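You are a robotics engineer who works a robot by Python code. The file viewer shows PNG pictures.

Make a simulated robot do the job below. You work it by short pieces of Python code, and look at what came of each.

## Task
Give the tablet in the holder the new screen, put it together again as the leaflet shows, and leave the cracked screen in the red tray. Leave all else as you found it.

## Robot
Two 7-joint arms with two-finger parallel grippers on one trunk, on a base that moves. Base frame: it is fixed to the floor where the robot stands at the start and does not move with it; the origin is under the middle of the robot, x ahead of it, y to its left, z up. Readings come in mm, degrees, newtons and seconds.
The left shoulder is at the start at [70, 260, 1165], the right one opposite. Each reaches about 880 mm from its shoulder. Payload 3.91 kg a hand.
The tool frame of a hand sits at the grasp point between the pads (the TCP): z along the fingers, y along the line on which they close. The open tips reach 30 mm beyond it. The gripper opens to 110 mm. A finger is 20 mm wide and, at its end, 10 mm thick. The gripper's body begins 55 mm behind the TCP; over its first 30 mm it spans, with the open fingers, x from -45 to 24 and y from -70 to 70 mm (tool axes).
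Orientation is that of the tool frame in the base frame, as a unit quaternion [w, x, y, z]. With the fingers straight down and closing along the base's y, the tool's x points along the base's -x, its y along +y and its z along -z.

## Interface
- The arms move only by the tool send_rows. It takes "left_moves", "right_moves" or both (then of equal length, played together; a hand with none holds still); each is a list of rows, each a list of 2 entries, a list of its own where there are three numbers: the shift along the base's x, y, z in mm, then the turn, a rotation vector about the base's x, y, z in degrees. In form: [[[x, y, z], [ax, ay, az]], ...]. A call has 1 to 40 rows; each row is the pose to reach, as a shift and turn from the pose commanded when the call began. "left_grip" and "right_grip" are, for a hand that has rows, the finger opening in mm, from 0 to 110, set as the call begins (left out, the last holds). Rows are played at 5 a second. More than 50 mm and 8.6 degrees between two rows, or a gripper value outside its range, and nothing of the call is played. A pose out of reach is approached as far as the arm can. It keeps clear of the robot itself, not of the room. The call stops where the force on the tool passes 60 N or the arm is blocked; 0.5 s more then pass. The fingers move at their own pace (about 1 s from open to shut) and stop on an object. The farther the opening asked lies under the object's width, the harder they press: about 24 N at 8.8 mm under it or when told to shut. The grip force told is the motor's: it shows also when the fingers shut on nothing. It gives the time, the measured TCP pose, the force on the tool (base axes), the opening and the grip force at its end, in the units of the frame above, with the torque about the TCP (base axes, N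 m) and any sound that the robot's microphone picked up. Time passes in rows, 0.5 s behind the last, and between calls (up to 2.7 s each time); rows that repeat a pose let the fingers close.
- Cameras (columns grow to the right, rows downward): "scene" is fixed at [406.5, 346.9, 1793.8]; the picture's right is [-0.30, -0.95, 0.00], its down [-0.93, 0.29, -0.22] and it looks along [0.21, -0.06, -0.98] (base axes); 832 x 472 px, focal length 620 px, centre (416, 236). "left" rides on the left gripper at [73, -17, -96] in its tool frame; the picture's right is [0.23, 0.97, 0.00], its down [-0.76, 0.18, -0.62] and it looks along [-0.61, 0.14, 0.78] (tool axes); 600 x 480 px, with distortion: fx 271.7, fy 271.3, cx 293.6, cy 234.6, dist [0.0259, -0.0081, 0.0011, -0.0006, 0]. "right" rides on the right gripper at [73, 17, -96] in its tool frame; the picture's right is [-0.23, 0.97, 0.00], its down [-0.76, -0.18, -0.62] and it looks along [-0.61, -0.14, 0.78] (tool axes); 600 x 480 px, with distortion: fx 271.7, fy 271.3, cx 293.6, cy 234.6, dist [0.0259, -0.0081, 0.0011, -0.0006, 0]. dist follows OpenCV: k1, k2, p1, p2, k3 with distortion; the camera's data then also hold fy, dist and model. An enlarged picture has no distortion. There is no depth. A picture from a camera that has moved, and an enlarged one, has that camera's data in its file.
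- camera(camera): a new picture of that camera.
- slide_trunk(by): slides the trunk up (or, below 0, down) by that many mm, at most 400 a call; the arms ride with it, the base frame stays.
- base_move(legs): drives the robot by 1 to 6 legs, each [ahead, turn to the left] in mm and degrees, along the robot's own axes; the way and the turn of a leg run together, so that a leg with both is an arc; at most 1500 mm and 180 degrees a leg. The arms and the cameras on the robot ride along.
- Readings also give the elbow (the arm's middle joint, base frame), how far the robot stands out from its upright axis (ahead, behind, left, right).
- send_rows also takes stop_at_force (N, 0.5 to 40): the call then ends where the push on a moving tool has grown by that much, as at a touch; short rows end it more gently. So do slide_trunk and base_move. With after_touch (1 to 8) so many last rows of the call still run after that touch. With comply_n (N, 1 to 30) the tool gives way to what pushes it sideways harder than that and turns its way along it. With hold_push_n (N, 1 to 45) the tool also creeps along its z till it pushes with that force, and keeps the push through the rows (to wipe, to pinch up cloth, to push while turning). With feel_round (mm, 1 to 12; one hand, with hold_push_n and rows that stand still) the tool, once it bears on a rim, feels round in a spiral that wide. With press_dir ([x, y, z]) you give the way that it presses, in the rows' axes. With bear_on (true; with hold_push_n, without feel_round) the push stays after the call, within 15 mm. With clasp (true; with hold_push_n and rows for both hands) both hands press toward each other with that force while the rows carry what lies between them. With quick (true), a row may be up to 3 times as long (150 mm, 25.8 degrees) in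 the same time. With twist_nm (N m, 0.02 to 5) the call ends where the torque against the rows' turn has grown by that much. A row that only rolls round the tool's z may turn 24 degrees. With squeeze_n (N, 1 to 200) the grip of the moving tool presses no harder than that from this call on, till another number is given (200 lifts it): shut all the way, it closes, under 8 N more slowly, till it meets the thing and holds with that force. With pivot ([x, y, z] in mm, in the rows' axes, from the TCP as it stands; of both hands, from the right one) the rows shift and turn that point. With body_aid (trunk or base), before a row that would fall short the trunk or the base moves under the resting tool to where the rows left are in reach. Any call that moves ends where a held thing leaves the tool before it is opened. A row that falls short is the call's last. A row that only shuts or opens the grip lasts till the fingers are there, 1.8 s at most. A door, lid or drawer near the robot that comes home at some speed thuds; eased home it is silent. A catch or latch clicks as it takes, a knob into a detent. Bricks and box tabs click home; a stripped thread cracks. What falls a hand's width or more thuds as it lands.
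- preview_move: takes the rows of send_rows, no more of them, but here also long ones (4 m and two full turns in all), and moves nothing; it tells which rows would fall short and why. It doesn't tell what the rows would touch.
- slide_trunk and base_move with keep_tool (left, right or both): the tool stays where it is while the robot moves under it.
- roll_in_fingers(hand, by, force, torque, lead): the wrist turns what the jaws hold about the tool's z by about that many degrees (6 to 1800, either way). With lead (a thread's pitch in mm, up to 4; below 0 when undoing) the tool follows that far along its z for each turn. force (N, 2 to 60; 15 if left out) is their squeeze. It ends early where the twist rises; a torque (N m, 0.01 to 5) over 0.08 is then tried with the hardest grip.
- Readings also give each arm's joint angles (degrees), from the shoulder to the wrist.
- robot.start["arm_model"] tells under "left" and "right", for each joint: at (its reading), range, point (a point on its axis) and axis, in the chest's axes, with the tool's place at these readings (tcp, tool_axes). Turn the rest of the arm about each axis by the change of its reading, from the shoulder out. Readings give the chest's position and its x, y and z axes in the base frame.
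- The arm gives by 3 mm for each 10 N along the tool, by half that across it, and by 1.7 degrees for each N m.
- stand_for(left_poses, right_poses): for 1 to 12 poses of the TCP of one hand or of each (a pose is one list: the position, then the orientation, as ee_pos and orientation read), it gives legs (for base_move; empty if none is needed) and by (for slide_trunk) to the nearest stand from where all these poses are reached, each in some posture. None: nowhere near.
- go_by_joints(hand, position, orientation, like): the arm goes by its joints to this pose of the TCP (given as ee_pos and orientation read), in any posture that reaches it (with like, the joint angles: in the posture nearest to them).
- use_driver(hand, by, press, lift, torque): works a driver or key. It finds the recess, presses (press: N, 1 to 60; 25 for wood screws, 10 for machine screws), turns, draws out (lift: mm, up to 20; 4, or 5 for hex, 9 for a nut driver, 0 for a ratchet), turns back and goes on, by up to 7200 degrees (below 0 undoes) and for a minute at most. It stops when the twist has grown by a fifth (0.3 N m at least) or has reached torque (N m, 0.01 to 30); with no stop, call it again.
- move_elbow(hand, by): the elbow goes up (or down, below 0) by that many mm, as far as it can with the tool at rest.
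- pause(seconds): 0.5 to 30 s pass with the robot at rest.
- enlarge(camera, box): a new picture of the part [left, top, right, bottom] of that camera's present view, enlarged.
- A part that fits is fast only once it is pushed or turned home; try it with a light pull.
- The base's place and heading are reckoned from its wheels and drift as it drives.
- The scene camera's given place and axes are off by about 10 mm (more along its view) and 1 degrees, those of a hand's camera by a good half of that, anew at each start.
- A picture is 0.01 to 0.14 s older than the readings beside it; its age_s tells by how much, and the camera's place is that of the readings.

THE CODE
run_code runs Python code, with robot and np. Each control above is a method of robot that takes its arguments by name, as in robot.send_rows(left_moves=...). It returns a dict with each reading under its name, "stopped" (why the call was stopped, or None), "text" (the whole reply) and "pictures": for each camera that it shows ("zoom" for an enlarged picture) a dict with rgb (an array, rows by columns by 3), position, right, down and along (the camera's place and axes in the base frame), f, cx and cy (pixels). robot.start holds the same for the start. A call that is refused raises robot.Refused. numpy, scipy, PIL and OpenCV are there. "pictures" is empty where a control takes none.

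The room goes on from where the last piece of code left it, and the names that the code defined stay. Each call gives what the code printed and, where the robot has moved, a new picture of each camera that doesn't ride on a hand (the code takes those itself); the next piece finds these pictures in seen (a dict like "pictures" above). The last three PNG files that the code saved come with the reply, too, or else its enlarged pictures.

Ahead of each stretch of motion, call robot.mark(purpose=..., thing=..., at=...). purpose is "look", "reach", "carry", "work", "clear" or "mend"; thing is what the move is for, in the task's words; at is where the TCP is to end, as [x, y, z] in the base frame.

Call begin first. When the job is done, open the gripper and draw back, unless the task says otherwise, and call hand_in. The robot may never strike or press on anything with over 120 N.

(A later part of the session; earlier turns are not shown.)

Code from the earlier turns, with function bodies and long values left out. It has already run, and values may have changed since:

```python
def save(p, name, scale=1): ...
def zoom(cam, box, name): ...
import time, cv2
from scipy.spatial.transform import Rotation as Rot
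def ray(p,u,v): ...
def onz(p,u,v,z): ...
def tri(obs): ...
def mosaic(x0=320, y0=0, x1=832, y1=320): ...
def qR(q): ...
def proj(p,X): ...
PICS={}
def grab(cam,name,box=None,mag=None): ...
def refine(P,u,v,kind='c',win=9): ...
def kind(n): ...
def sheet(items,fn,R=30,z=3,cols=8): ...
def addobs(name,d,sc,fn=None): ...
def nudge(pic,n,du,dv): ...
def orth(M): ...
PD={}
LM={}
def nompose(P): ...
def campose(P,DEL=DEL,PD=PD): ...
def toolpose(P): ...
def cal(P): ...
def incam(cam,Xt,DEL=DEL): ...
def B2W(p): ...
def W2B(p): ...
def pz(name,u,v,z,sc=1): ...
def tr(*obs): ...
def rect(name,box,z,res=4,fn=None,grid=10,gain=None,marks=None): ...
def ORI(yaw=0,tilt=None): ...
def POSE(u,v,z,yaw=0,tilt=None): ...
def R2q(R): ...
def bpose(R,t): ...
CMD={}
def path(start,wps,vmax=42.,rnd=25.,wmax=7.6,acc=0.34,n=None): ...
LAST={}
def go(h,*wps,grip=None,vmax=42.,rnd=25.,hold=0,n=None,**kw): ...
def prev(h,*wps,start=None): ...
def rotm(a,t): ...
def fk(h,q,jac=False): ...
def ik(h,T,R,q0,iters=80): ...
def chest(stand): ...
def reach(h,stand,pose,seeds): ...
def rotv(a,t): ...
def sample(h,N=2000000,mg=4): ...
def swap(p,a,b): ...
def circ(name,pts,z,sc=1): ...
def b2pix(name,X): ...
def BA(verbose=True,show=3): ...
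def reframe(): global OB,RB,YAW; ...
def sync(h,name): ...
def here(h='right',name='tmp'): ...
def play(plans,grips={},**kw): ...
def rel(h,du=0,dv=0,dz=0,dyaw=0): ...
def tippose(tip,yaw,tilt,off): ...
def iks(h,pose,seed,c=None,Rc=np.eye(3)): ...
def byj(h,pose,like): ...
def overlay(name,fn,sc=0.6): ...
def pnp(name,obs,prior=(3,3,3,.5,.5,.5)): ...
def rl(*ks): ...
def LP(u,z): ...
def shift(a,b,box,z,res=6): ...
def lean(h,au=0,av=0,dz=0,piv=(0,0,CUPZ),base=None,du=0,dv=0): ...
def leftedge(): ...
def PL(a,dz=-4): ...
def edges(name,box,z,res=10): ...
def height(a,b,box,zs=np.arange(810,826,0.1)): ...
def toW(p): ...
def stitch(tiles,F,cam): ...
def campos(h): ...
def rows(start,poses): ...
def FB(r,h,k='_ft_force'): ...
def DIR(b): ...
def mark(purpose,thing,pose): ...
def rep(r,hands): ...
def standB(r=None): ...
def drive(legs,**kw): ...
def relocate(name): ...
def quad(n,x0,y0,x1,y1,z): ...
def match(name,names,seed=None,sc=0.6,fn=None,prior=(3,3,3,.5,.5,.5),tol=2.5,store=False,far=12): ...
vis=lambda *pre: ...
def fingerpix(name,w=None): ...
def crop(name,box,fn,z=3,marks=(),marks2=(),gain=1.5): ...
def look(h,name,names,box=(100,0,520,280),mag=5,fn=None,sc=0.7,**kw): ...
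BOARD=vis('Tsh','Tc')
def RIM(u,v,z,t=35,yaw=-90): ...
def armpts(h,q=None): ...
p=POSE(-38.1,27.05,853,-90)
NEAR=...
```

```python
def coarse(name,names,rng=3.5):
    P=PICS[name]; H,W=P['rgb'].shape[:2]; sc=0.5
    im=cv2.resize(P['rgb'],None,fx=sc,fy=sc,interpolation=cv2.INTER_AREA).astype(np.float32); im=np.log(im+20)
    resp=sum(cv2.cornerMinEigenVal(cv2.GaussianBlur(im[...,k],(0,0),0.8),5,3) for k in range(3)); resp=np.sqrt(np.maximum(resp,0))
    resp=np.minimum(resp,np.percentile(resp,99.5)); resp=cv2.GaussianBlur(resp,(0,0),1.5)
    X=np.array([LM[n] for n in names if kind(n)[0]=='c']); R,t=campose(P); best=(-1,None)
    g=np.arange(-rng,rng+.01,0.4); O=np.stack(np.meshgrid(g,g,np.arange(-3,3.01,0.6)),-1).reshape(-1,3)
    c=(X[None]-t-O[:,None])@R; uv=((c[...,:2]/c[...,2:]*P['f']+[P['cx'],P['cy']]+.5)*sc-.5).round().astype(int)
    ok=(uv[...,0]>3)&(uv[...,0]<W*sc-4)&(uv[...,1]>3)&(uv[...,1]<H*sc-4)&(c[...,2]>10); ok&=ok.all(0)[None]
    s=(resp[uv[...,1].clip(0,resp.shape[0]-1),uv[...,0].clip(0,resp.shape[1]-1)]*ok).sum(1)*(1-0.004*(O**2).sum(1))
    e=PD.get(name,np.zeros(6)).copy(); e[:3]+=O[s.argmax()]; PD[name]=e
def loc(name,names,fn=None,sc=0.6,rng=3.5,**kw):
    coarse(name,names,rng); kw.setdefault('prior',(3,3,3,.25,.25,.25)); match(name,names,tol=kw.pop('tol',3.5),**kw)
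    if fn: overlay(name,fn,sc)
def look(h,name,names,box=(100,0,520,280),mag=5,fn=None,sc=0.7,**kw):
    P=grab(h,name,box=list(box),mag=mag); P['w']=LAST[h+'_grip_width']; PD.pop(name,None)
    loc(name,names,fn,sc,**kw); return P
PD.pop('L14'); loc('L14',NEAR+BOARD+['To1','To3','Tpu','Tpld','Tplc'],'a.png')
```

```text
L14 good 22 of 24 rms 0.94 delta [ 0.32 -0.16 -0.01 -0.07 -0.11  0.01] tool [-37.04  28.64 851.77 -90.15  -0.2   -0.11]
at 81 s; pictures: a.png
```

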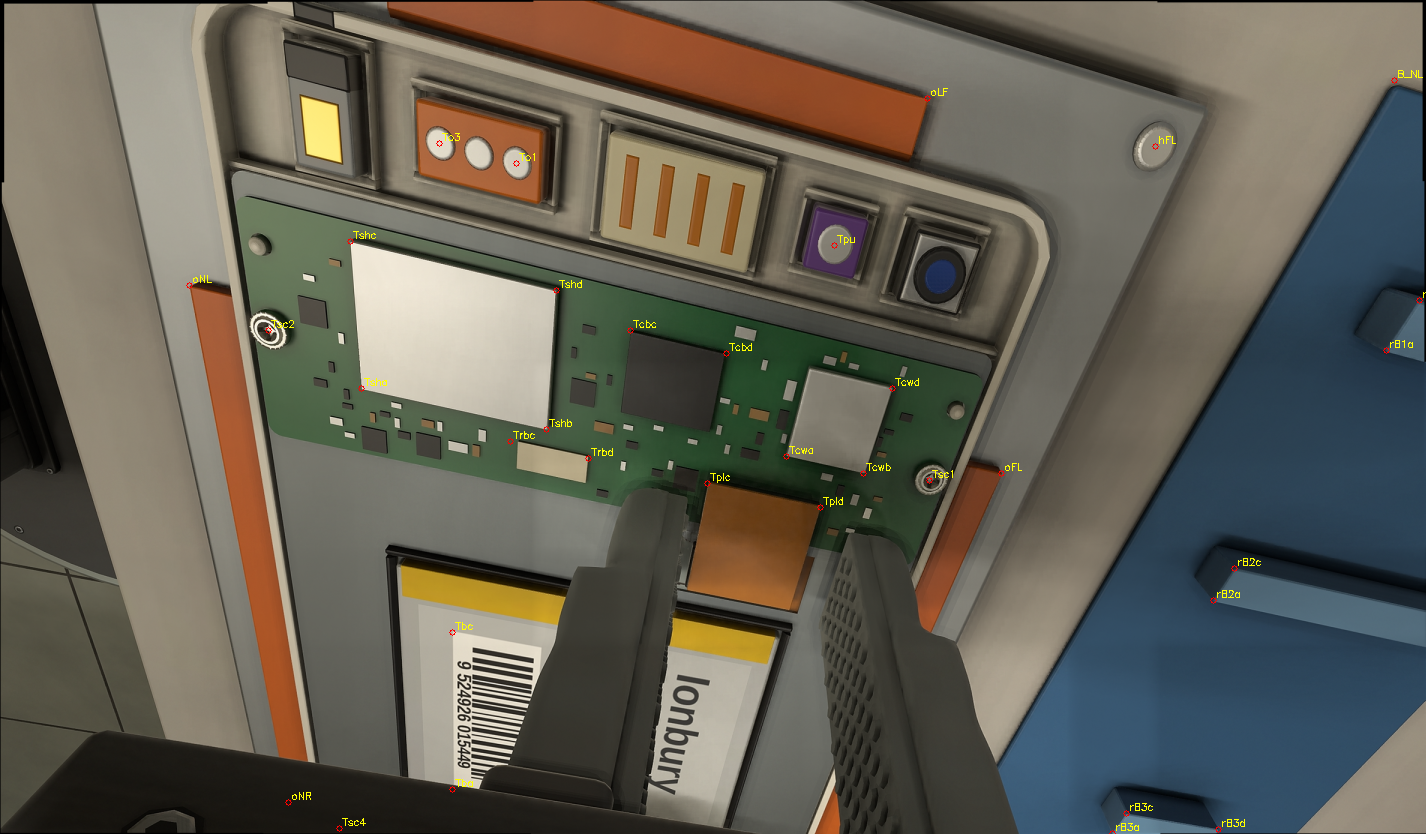

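```python
def sync(h,name,k=0.6):
    R,t=toolpose(PICS[name]); d=Rot.from_matrix(R@CMD[h][1].T).as_rotvec()*k; CMD[h]=(t,Rot.from_rotvec(d).as_matrix()@CMD[h][1])
sync('left','L14')
p=POSE(-38.3,27.05,847.5,-90)
r=go('left',p,vmax=3,stop_at_force=4)
r=go('left',CMD['left'],grip=0,hold=3,squeeze_n=18)
P=look('left','L15',NEAR+BOARD+['To1','To3','Tpu','Tpld','Tplc'],box=(100,0,520,240),mag=5,fn='a.png',sc=0.6)
mark('work','orange plug',rel('left',dz=10))
for k in range(3):
    r=go('left',rel('left',dz=3),vmax=2.5)
    print('   right F',FB(r,'right').round(1))
    if 'heard' in r['text'] or FB(r,'left')[2]<-7.5: break
z=zoom('right',[170,0,370,160],'b.png')
```

```text
left at [-39.46  26.65 848.87 -90.28  -0.1   -0.15] cmd [-38.3   27.05 847.5  -90.     0.     0.  ] F [1.  0.1 0.6] T [0.03 0.   0.  ] w 27.4 gf 0.1
  t 82.4 stopped:  []
left at [-40.21  26.38 848.2  -90.14   0.23  -0.03] cmd [-38.3   27.05 847.5  -90.     0.     0.  ] F [0.4 0.6 0.7] T [-0.02  0.02 -0.01] w 19.7 gf 16.4
  t 83.8 stopped:  ['heard: pop']
L15 good 19 of 22 rms 0.98 delta [ 1.32  0.4   0.32 -0.17 -0.05  0.01] tool [-38.8   26.5  848.54 -90.13   0.06  -0.08]
left at [-39.78  26.25 850.88 -90.08   0.15  -0.03] cmd [-38.3   27.05 850.5  -90.     0.     0.  ] F [-0.1 -0.   0.1] T [-0.03  0.01 -0.05] w 19.7 gf 16.4
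  t 84.6 stopped:  []
   right F [-0.3 -1.  15.8]
left at [-38.33  27.76 853.55 -90.19   0.25   0.02] cmd [-38.3   27.05 853.5  -90.     0.     0.  ] F [ 0.1 -0.4  0.3] T [-0.02  0.    0.  ] w 19.7 gf 16.7
  t 85.5 stopped:  []
   right F [ 0.   0.2 15.6]
left at [-39.79  25.65 856.54 -90.18   0.09   0.07] cmd [-38.3   27.05 856.5  -90.     0.     0.  ] F [ 0.4 -0.2  0.2] T [ 0.   -0.03  0.01] w 19.7 gf 16.7
  t 86.3 stopped:  []
   right F [-0.1  0.4 17.3]
at 86 s; pictures: scene, a.png, b.png
```

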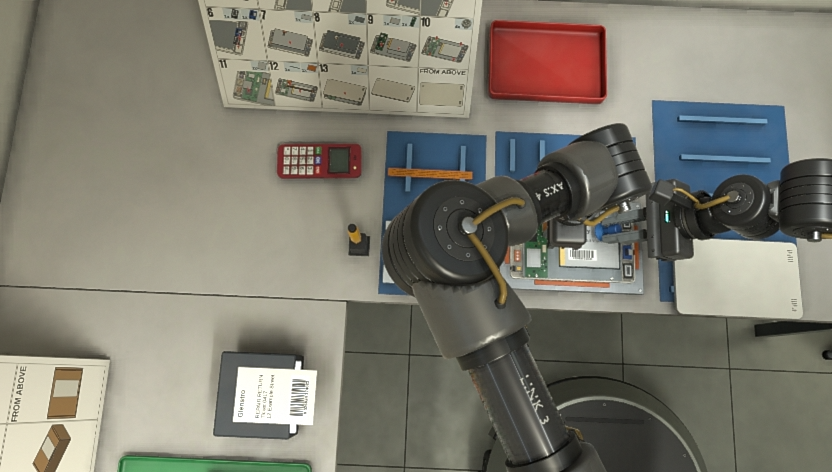

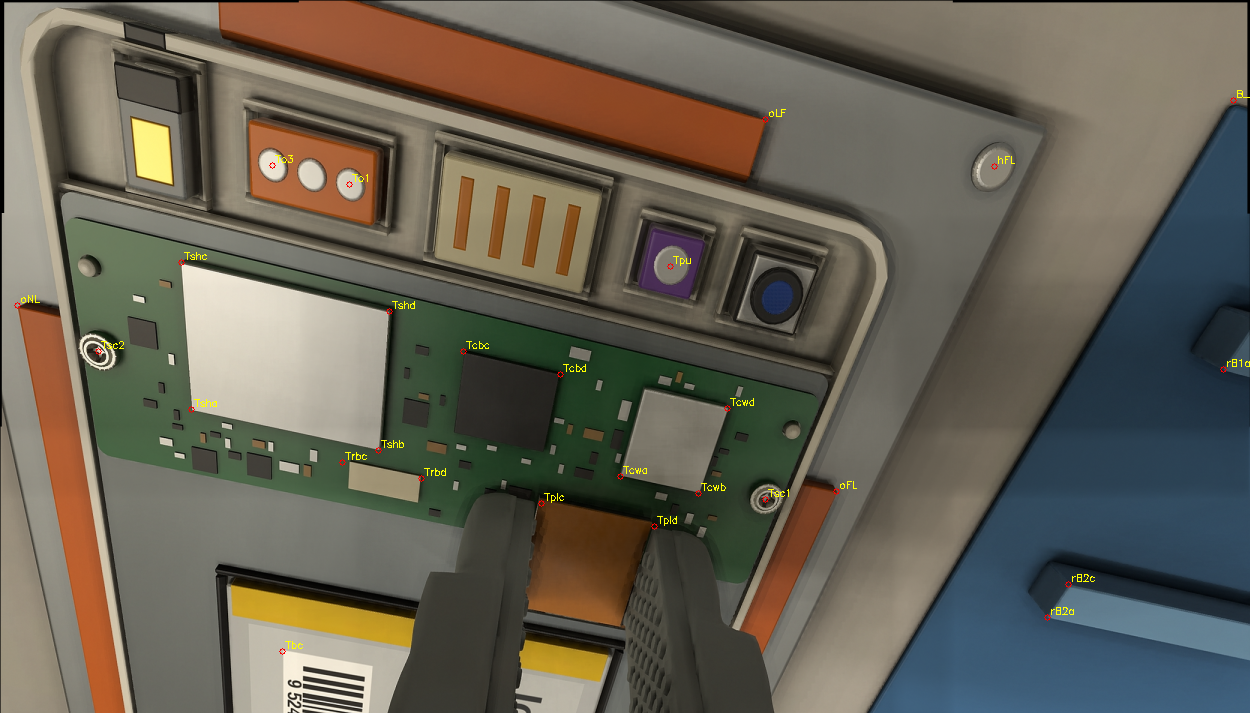

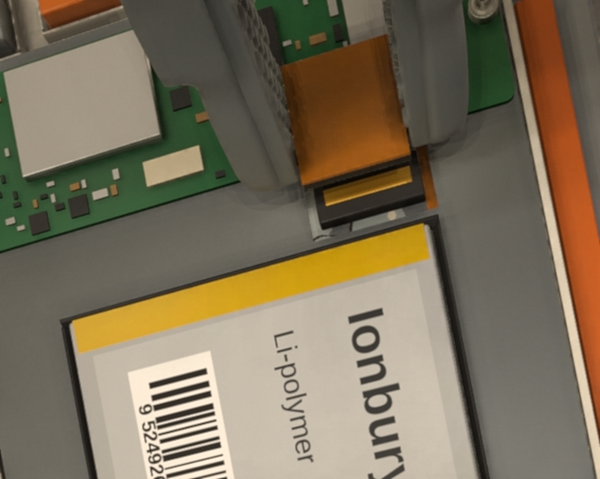

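```python
P=look('left','L16',NEAR+BOARD+['To1','To3','Tpu'],box=(100,0,520,280),mag=6)
crop('L16',(950,850,1550,1400),'a.png',2,fingerpix('L16').values(),gain=1.8)
Q=look('right','R8',vis('Tk','Tb','o','h','B_','rB3','rB4','Tsc','Tsh'),box=(100,0,600,300),mag=6)
crop('R8',(780,0,1380,550),'b.png',2,gain=1.8)
```

```text
L16 good 22 of 24 rms 1.16 delta [ 0.73  0.38  0.32 -0.01 -0.17  0.07] tool [-38.79  26.1  857.07 -90.11   0.08  -0.1 ]
R8 good 17 of 27 rms 1.18 delta [ 0.78 -1.43 -1.2   0.11  0.04  0.05] tool [ 67.1   18.44 858.88 -89.91   0.21  38.84]
at 86 s; pictures: a.png, b.png
```

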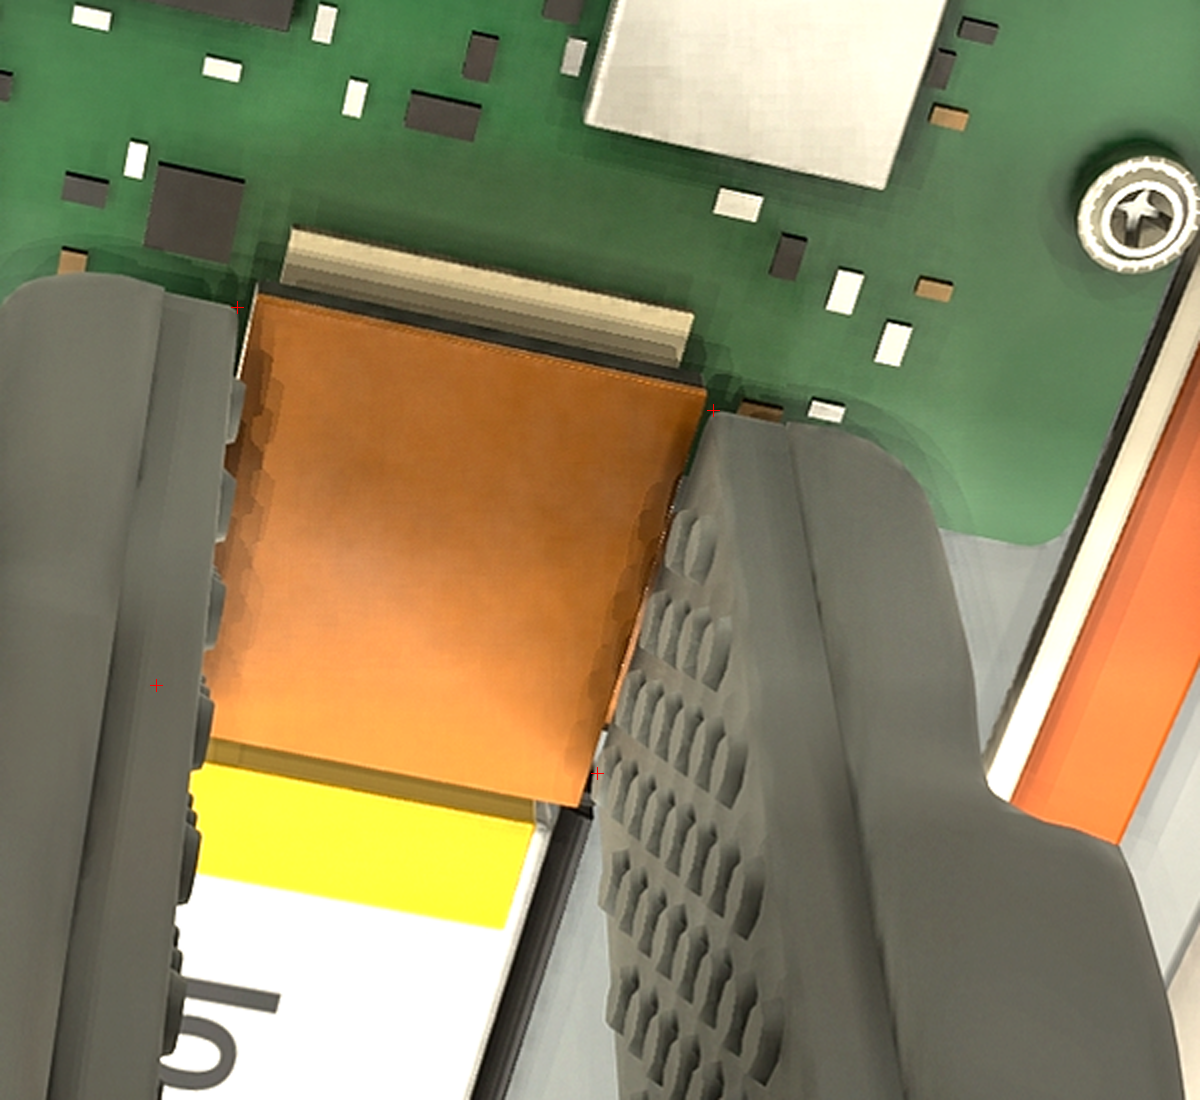

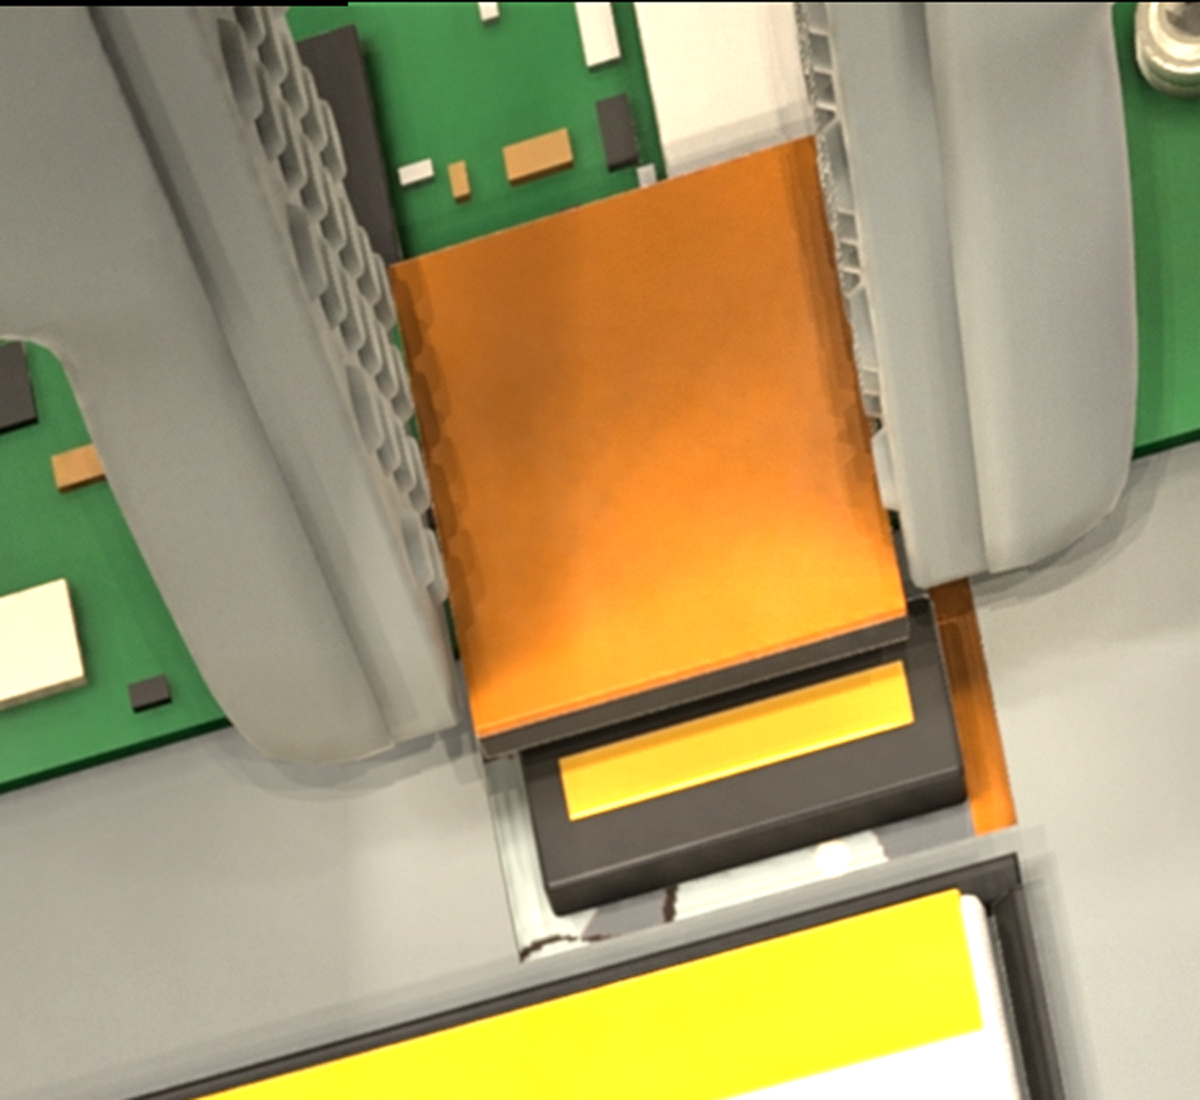

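```python
sync('left','L16')
pL=POSE(-225,60,838,-90); pR=POSE(560,-80,950,-94)
mark('carry','orange plug',POSE(-225,60,830.5,-90))
pl=path(CMD['left'],[POSE(-42,27,880,-90),POSE(-220,59,875,-90),pL],30,20)
pr=path(CMD['right'],[rel('right',du=4,dz=35),RIM(130,10,890,34),POSE(400,-30,950,-92,(0,15)),pR],40,25)
r=play({'left':pl,'right':pr}); CMD['right']=(campos('right')[1],CMD['right'][1])
P=look('left','L17',vis('rA','A_','N_','l_'),box=(0,0,600,300),mag=4,fn='a.png',sc=0.6)
```

```text
left at [-225.29   62.44  838.44  -89.86   -0.02    0.2 ] cmd [-225.   60.  838.  -90.    0.    0.] F [ 0.5 -0.6  0.8] T [-0.03 -0.02 -0.02] w 19.7 gf 16.4
right at [560.93 -79.87 941.87 -94.31   0.14   0.07] cmd [560. -80. 950. -94.   0.   0.] F [-0.6 -0.6 -0.1] T [0.01 0.03 0.01] w 16.4 gf 24.3
  t 90.7 stopped:  []
L17 good 11 of 14 rms 0.44 delta [ 0.24 -1.84  0.35  0.03  0.09  0.13] tool [-225.23   60.83  838.68  -89.73    0.01    0.29]
at 91 s; pictures: scene, a.png
```

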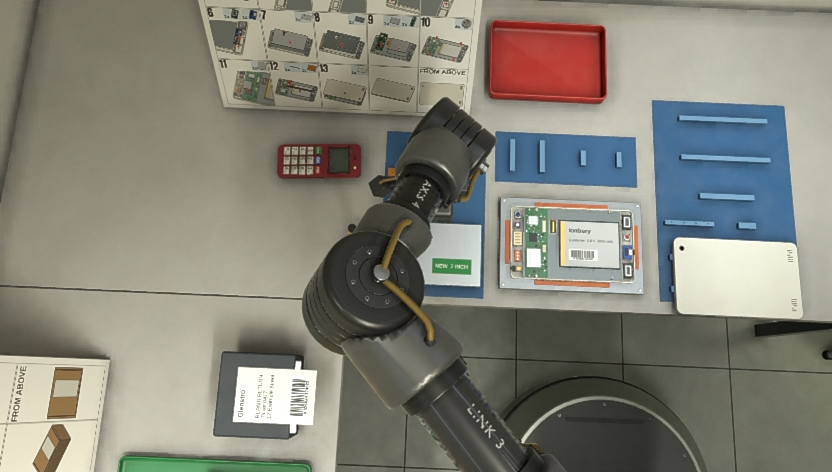

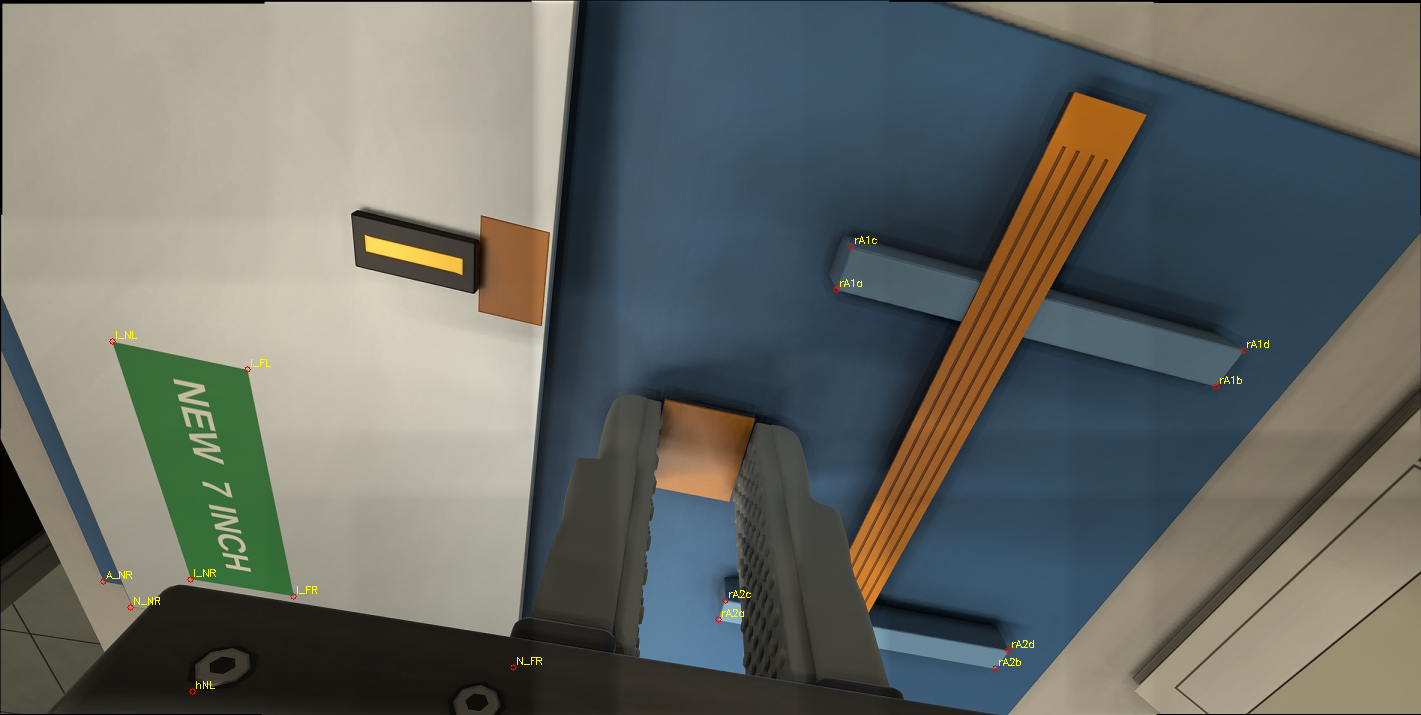

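```python
sync('left','L17')
r=go('left',POSE(-225,60.8,829.5,-90),vmax=3,stop_at_force=2)
mark('clear','orange plug',POSE(-225,60.8,870,-90))
r=go('left',CMD['left'],grip=29,hold=1)
P=look('left','L18',vis('rA','A_','N_','l_'),box=(0,60,600,300),mag=4,fn='a.png',sc=0.6)
grab('scene','S8',box=[490,190,650,305])
crop('S0',(900,1310,1120,1560),'b.png',4,gain=1.5)
crop('L0',(730,720,970,1080),'c.png',3,gain=1.8)
```

```text
left at [-224.84   61.56  830.34  -89.82   -0.02    0.12] cmd [-224.84   61.56  830.34  -89.82   -0.02    0.12] F [ 0.5 -0.3  0.6] T [-0.01  0.02  0.02] w 19.7 gf 16.7
  t 92.4 stopped: stopped in row 6 (left hand): the force on the tool changed by as much as was asked; the commanded pose now li []
left at [-224.78   61.68  830.24  -89.81   -0.03    0.12] cmd [-224.84   61.56  830.34  -89.82   -0.02    0.12] F [-0.1  0.1  0.1] T [ 0.03 -0.02  0.03] w 28.6 gf 0.2
  t 93.1 stopped:  []
L18 good 12 of 12 rms 0.63 delta [ 0.89 -1.52  0.97  0.03  0.11  0.1 ] tool [-224.1    60.34  831.07  -89.72    0.      0.24]
at 93 s; pictures: scene, a.png, b.png, c.png
```

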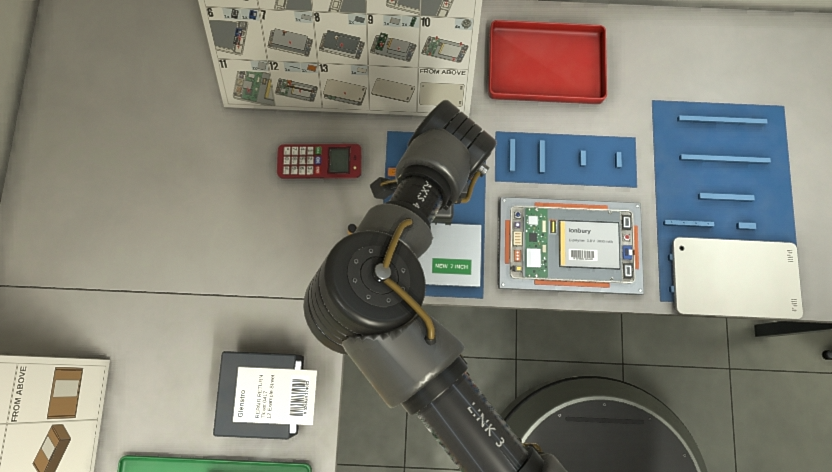

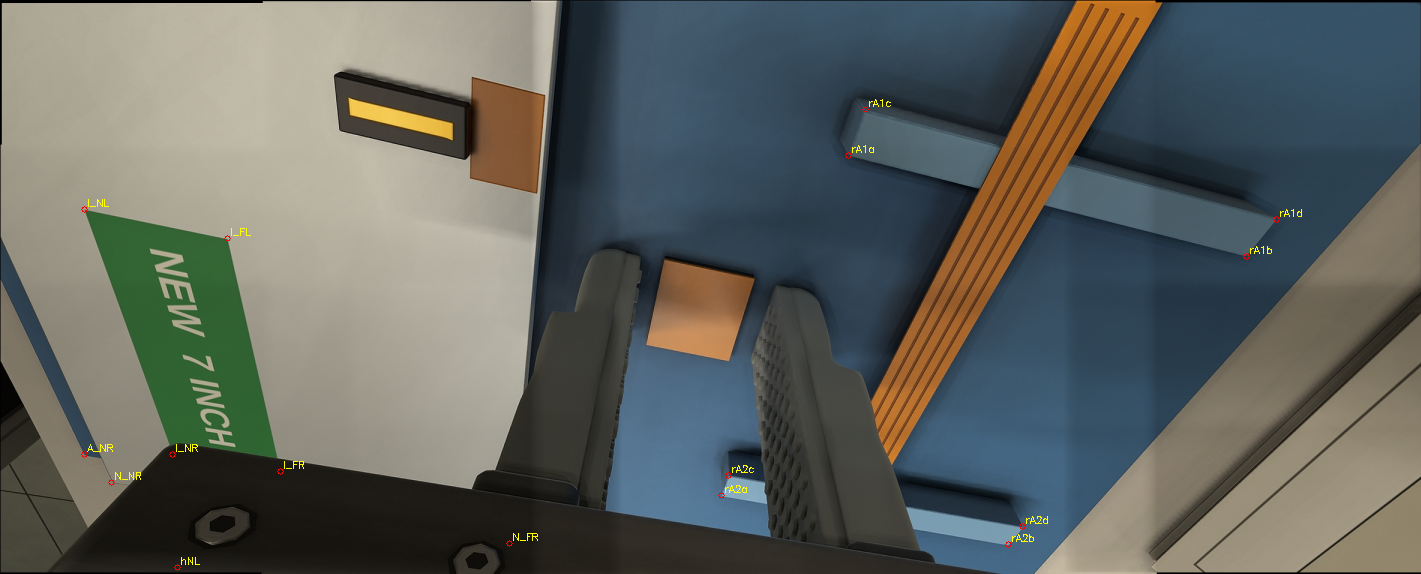

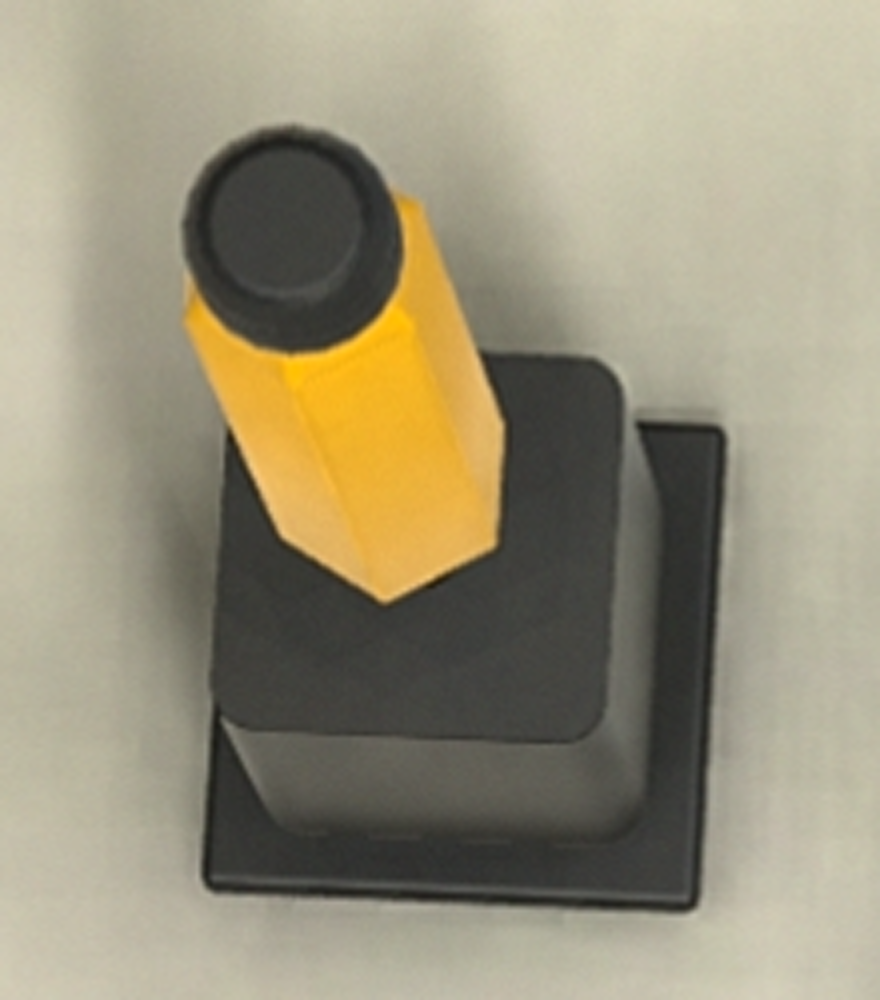

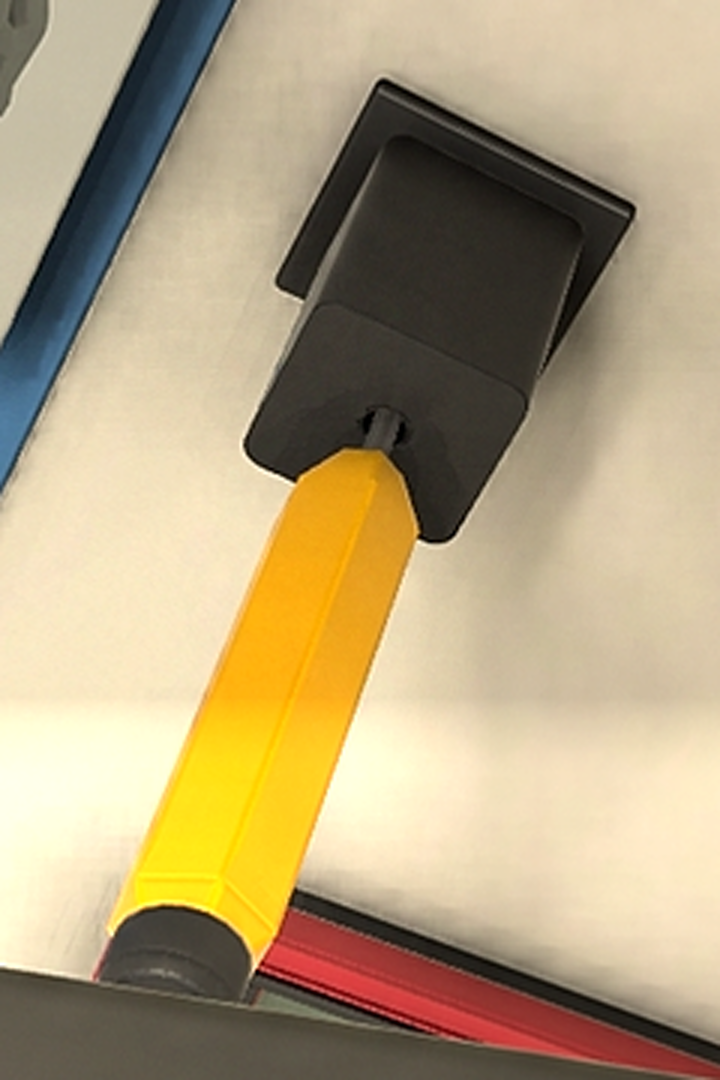

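```python
sync('left','L18')
s=lambda x,y:('S0',900+x/4,1310+y/4,1); l=lambda x,y:('L0',730+x/3,720+y/3,1)
print('hex near vertex bottom',tr(s(386,603),l(374,478)))
print('hex near vertex top',tr(s(293,388),l(220,877)))
print('block near edge mid',tr(s(410,736),l(425,348)))
for z in(930,935,940): print('cap',z,pz('S0',900+288/4,1310+217/4,z))
for z in(838,842,846): print('hole',z,pz('L0',730+384/3,720+425/3,z),'block corners',pz('S0',900+212/4,1310+728/4,z),pz('S0',900+625/4,1310+358/4,z))
print([W2B(LM[n]) for n in('t_NL','t_NR')])
print('hex',[pz('S0',900+x/4,1310+y/4,856).round(1) for x,y in((280,540),(386,603),(498,546),(504,425))])
print('plug',[pz('L18',x,y,801.6,.6).round(1) for x,y in((665,259),(754,278),(729,361),(646,345))])
print('ribbon',[pz('L17',x,y,811,.6).round(1) for x,y in((1074,93),(1146,115))])
```

```text
hex near vertex bottom (array([-344.94,  -23.15,  857.7 ]), [0.16, 0.16])
hex near vertex top (array([-344.91,  -22.85,  920.34]), [0.03, 0.03])
block near edge mid (array([-344.58,  -28.26,  839.36]), [0.1, 0.1])
cap 930 [-344.88  -14.51  930.  ]
cap 935 [-344.33  -15.65  935.  ]
cap 940 [-343.79  -16.8   940.  ]
hole 838 [-345.01  -14.81  838.  ] block corners [-357.61  -28.04  838.  ] [-332.05   -2.01  838.  ]
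hole 842 [-344.66  -17.96  842.  ] block corners [-357.17  -28.81  842.  ] [-331.71   -2.89  842.  ]
hole 846 [-344.31  -21.11  846.  ] block corners [-356.72  -29.58  846.  ] [-331.37   -3.77  846.  ]
[array([-361.97,  -31.82,  799.42]), array([-328.09,  -31.76,  799.42])]
hex [array([-352.,  -19.,  856.]), array([-344.9,  -22.8,  856. ]), array([-338. ,  -18.7,  856. ]), array([-338.1,  -10.7,  856. ])]
plug [array([-234.7,   50.4,  801.6]), array([-234.8,   70.2,  801.6]), array([-212.5,   70.6,  801.6]), array([-212.3,   50.4,  801.6])]
ribbon [array([-303.6,  103.7,  811. ]), array([-303.7,  116.8,  811. ])]
at 93 s; pictures: none, as the robot has not moved
```

```python
DRV=np.array([-345,-14.9]); p=POSE(*DRV,895,-60); mark('reach','screwdriver',p)
W=[POSE(-224,60,878,-85),POSE(-276,25,895,-60),p]
prev('left',*W,POSE(*DRV,950,-60),POSE(-57,54,930,-120),POSE(165,45,915,-120),POSE(225,45,915,-120),POSE(62,-54,915,-120),POSE(-57,-54,915,-120))
r=go('left',*W,grip=40,vmax=26,rnd=20)
P=grab('left','L19',box=[60,0,540,300],mag=4); P['w']=LAST['left_grip_width']; overlay('L19','a.png',0.7); print(r['left_joint angles'])
```

```text
every row is in reach
left at [-345.86  -13.77  894.33  -60.35   -0.01   -0.25] cmd [-345.   -14.9  895.   -60.     0.     0. ] F [-0.3  0.1  0.3] T [-0.02  0.02  0.02] w 39.9 gf 0.1
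  t 95.5 stopped:  []
[108.1, 66.1, -120.9, 87.1, -75.9, 8.2, 49.8]
at 96 s; pictures: scene, a.png
```

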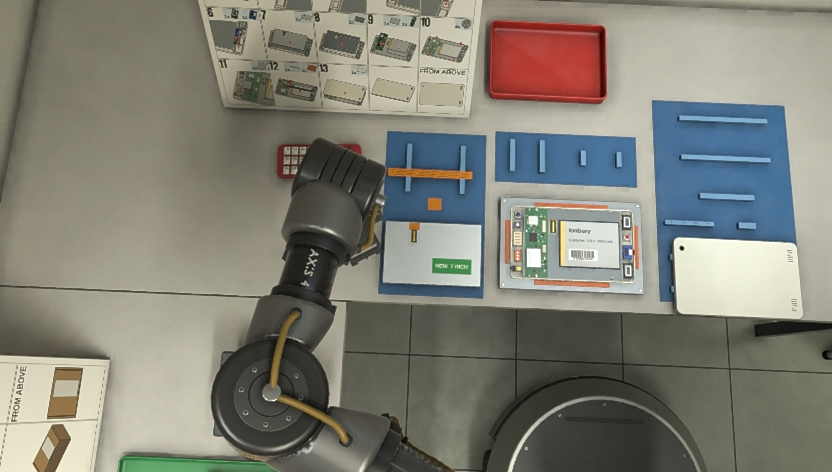

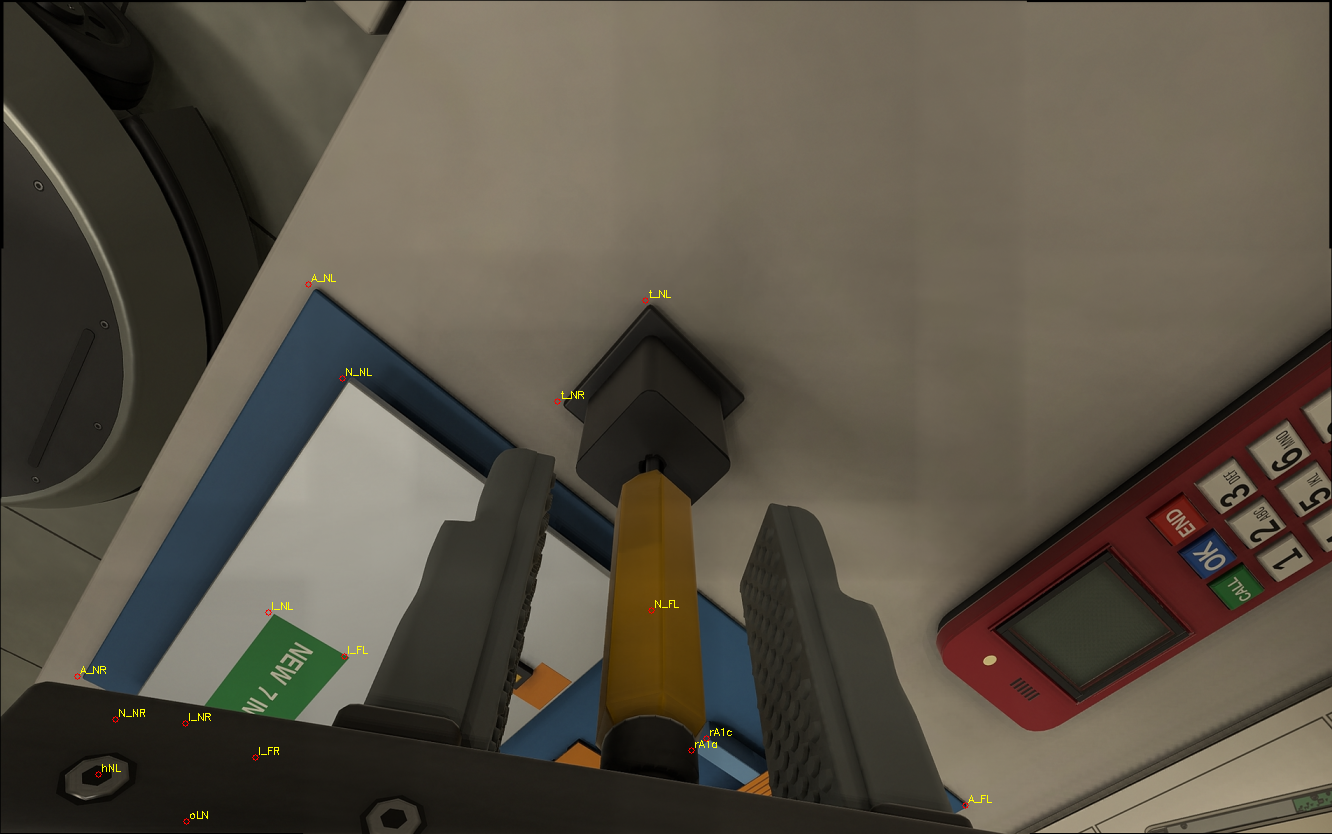

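```python
loc('L19',['A_NL','N_NL','t_NL','t_NR','l_NL','l_FL','A_NR','A_FL'],'a.png',0.7)
sync('left','L19')
r=go('left',POSE(*DRV,895,-60),grip=0,hold=5,squeeze_n=200)
P=look('left','L20',['A_NL','N_NL','t_NL','t_NR','l_NL','l_FL','A_NR','A_FL'],box=(0,60,540,300),mag=4,fn='b.png')
```

```text
L19 good 6 of 6 rms 0.33 delta [-0.28 -1.33  0.29 -0.05 -0.11  0.07] tool [-346.02  -15.12  894.68  -60.28   -0.06   -0.36]
left at [-344.8   -13.84  895.19  -60.4     0.02   -0.28] cmd [-345.   -14.9  895.   -60.     0.    -0. ] F [ 0.  -0.3 -0.4] T [ 0.   -0.01  0.01] w 13.3 gf 23.4
  t 96.8 stopped:  []
L20 good 7 of 7 rms 0.4 delta [-0.2  -0.98  0.27 -0.05 -0.1   0.07] tool [-344.88  -14.83  895.52  -60.33   -0.02   -0.38]
at 97 s; pictures: scene, a.png, b.png
```

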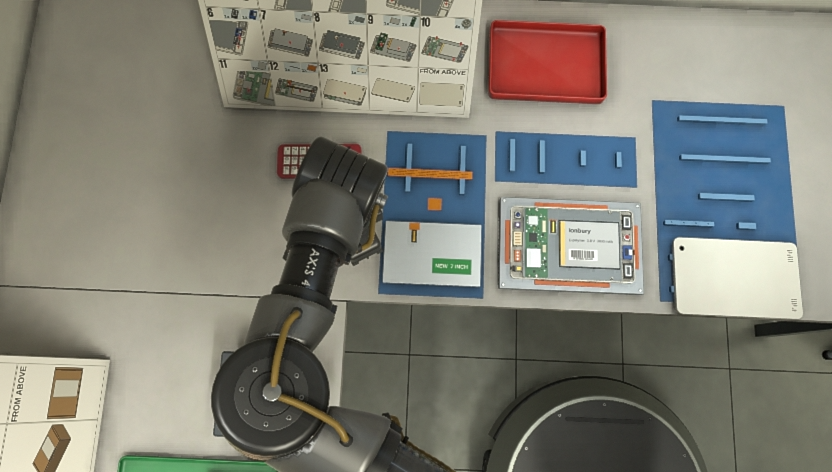

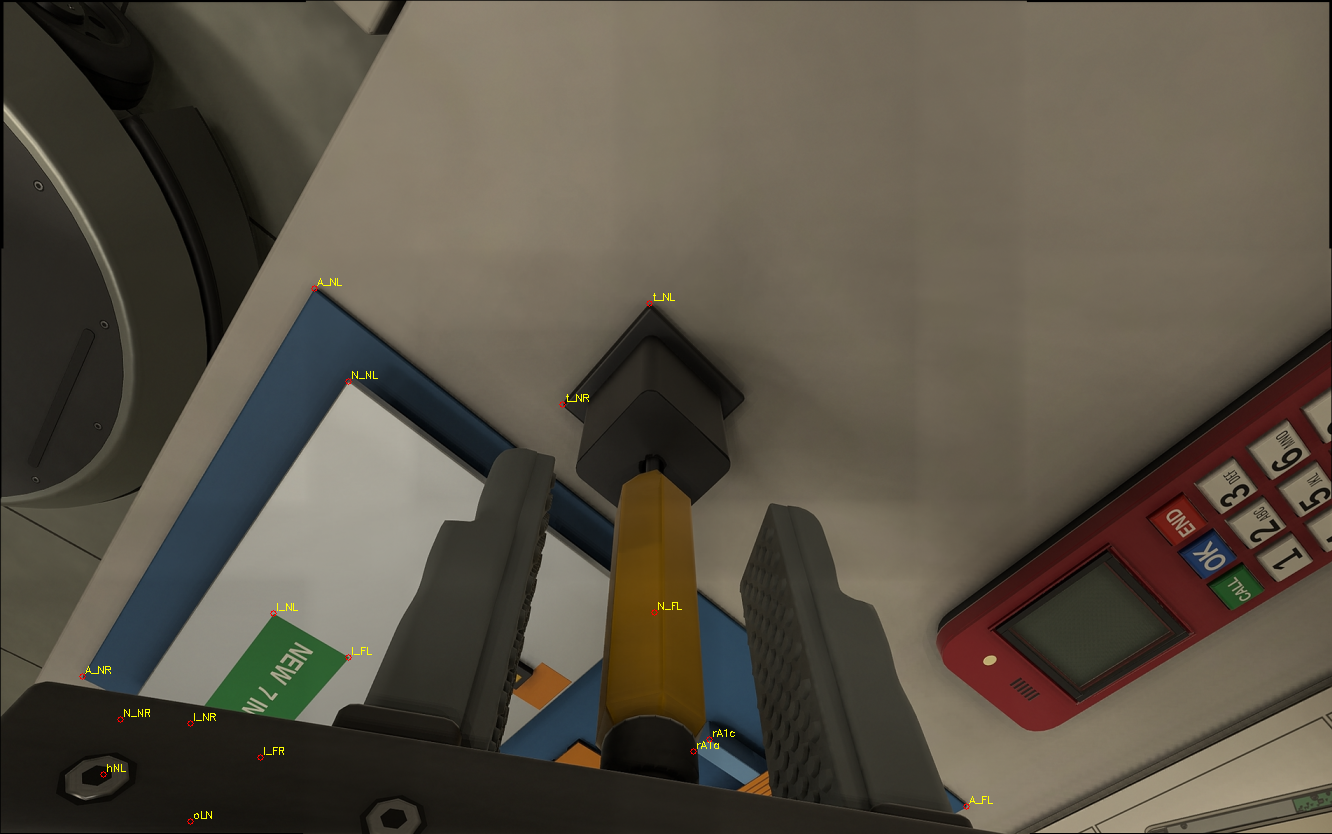

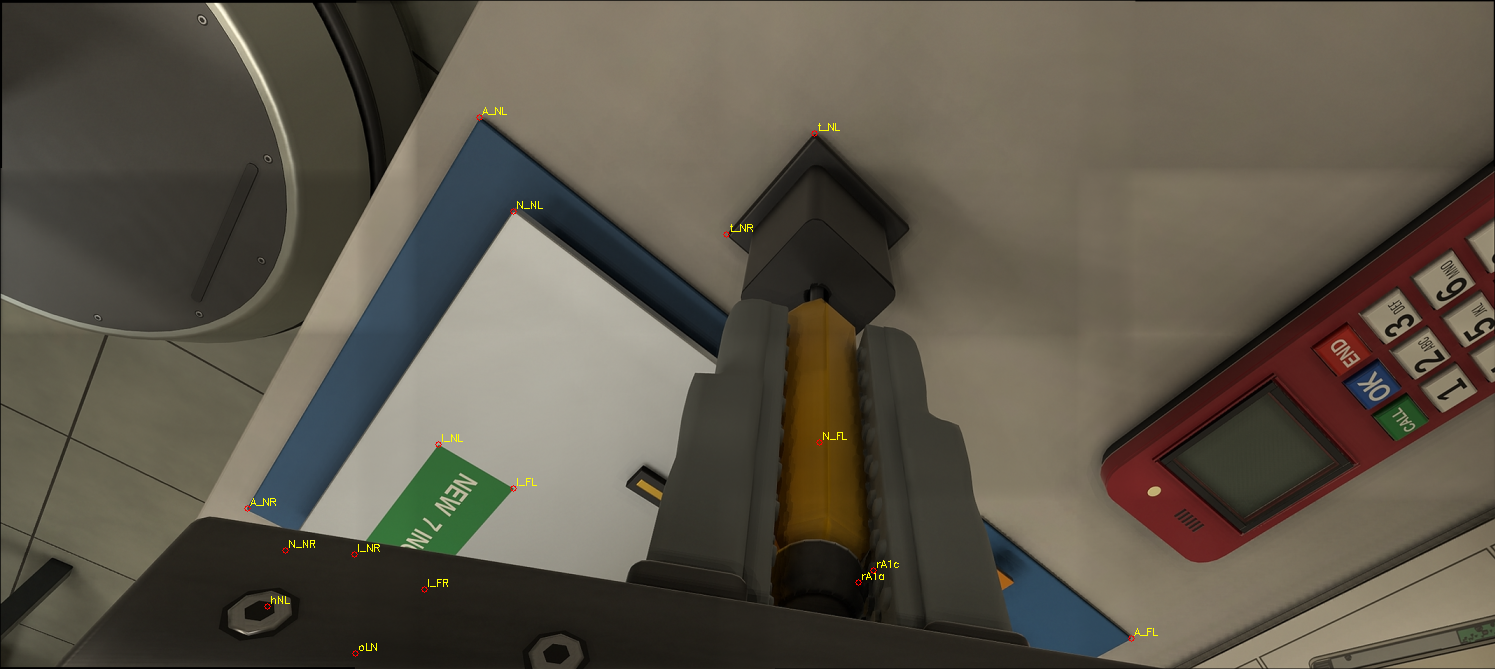

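```python
sync('left','L20',1.0); DRVPOSE=CMD['left']
SC={k:W2B(LM['Tsc%d'%k]) for k in(1,2,3,4)}
p=POSE(SC[1][0],SC[1][1],927,-120); mark('carry','screwdriver',p)
up=rel('left',dz=62)
r=go('left',up,POSE(-75,50,950,-120),p,vmax=30,rnd=10)
P=look('left','L21',NEAR+BOARD+['To1','To3','Tpu','A_NR','N_FR','N_NR','B_FL','oFR','Tba','Tbc'],box=(60,0,540,280),mag=5,fn='a.png',sc=0.6)
print(r['left_joint angles'])
z=zoom('scene',[490,170,630,249],'b.png')
```

```text
left at [ -56.55   55.16  926.33 -119.47    0.34    0.12] cmd [ -57.55   54.63  927.   -120.      0.      0.  ] F [1.1 0.2 0.2] T [0.   0.   0.01] w 13.3 gf 24.0
  t 100.4 stopped:  []
L21 good 30 of 35 rms 0.85 delta [-0.31 -0.4  -0.03 -0.06  0.1   0.04] tool [ -57.01   54.71  926.2  -119.43    0.28    0.22]
[109.2, 32.7, -119.5, 99.3, -68.8, 12.5, 35.5]
at 100 s; pictures: scene, a.png, b.png
```

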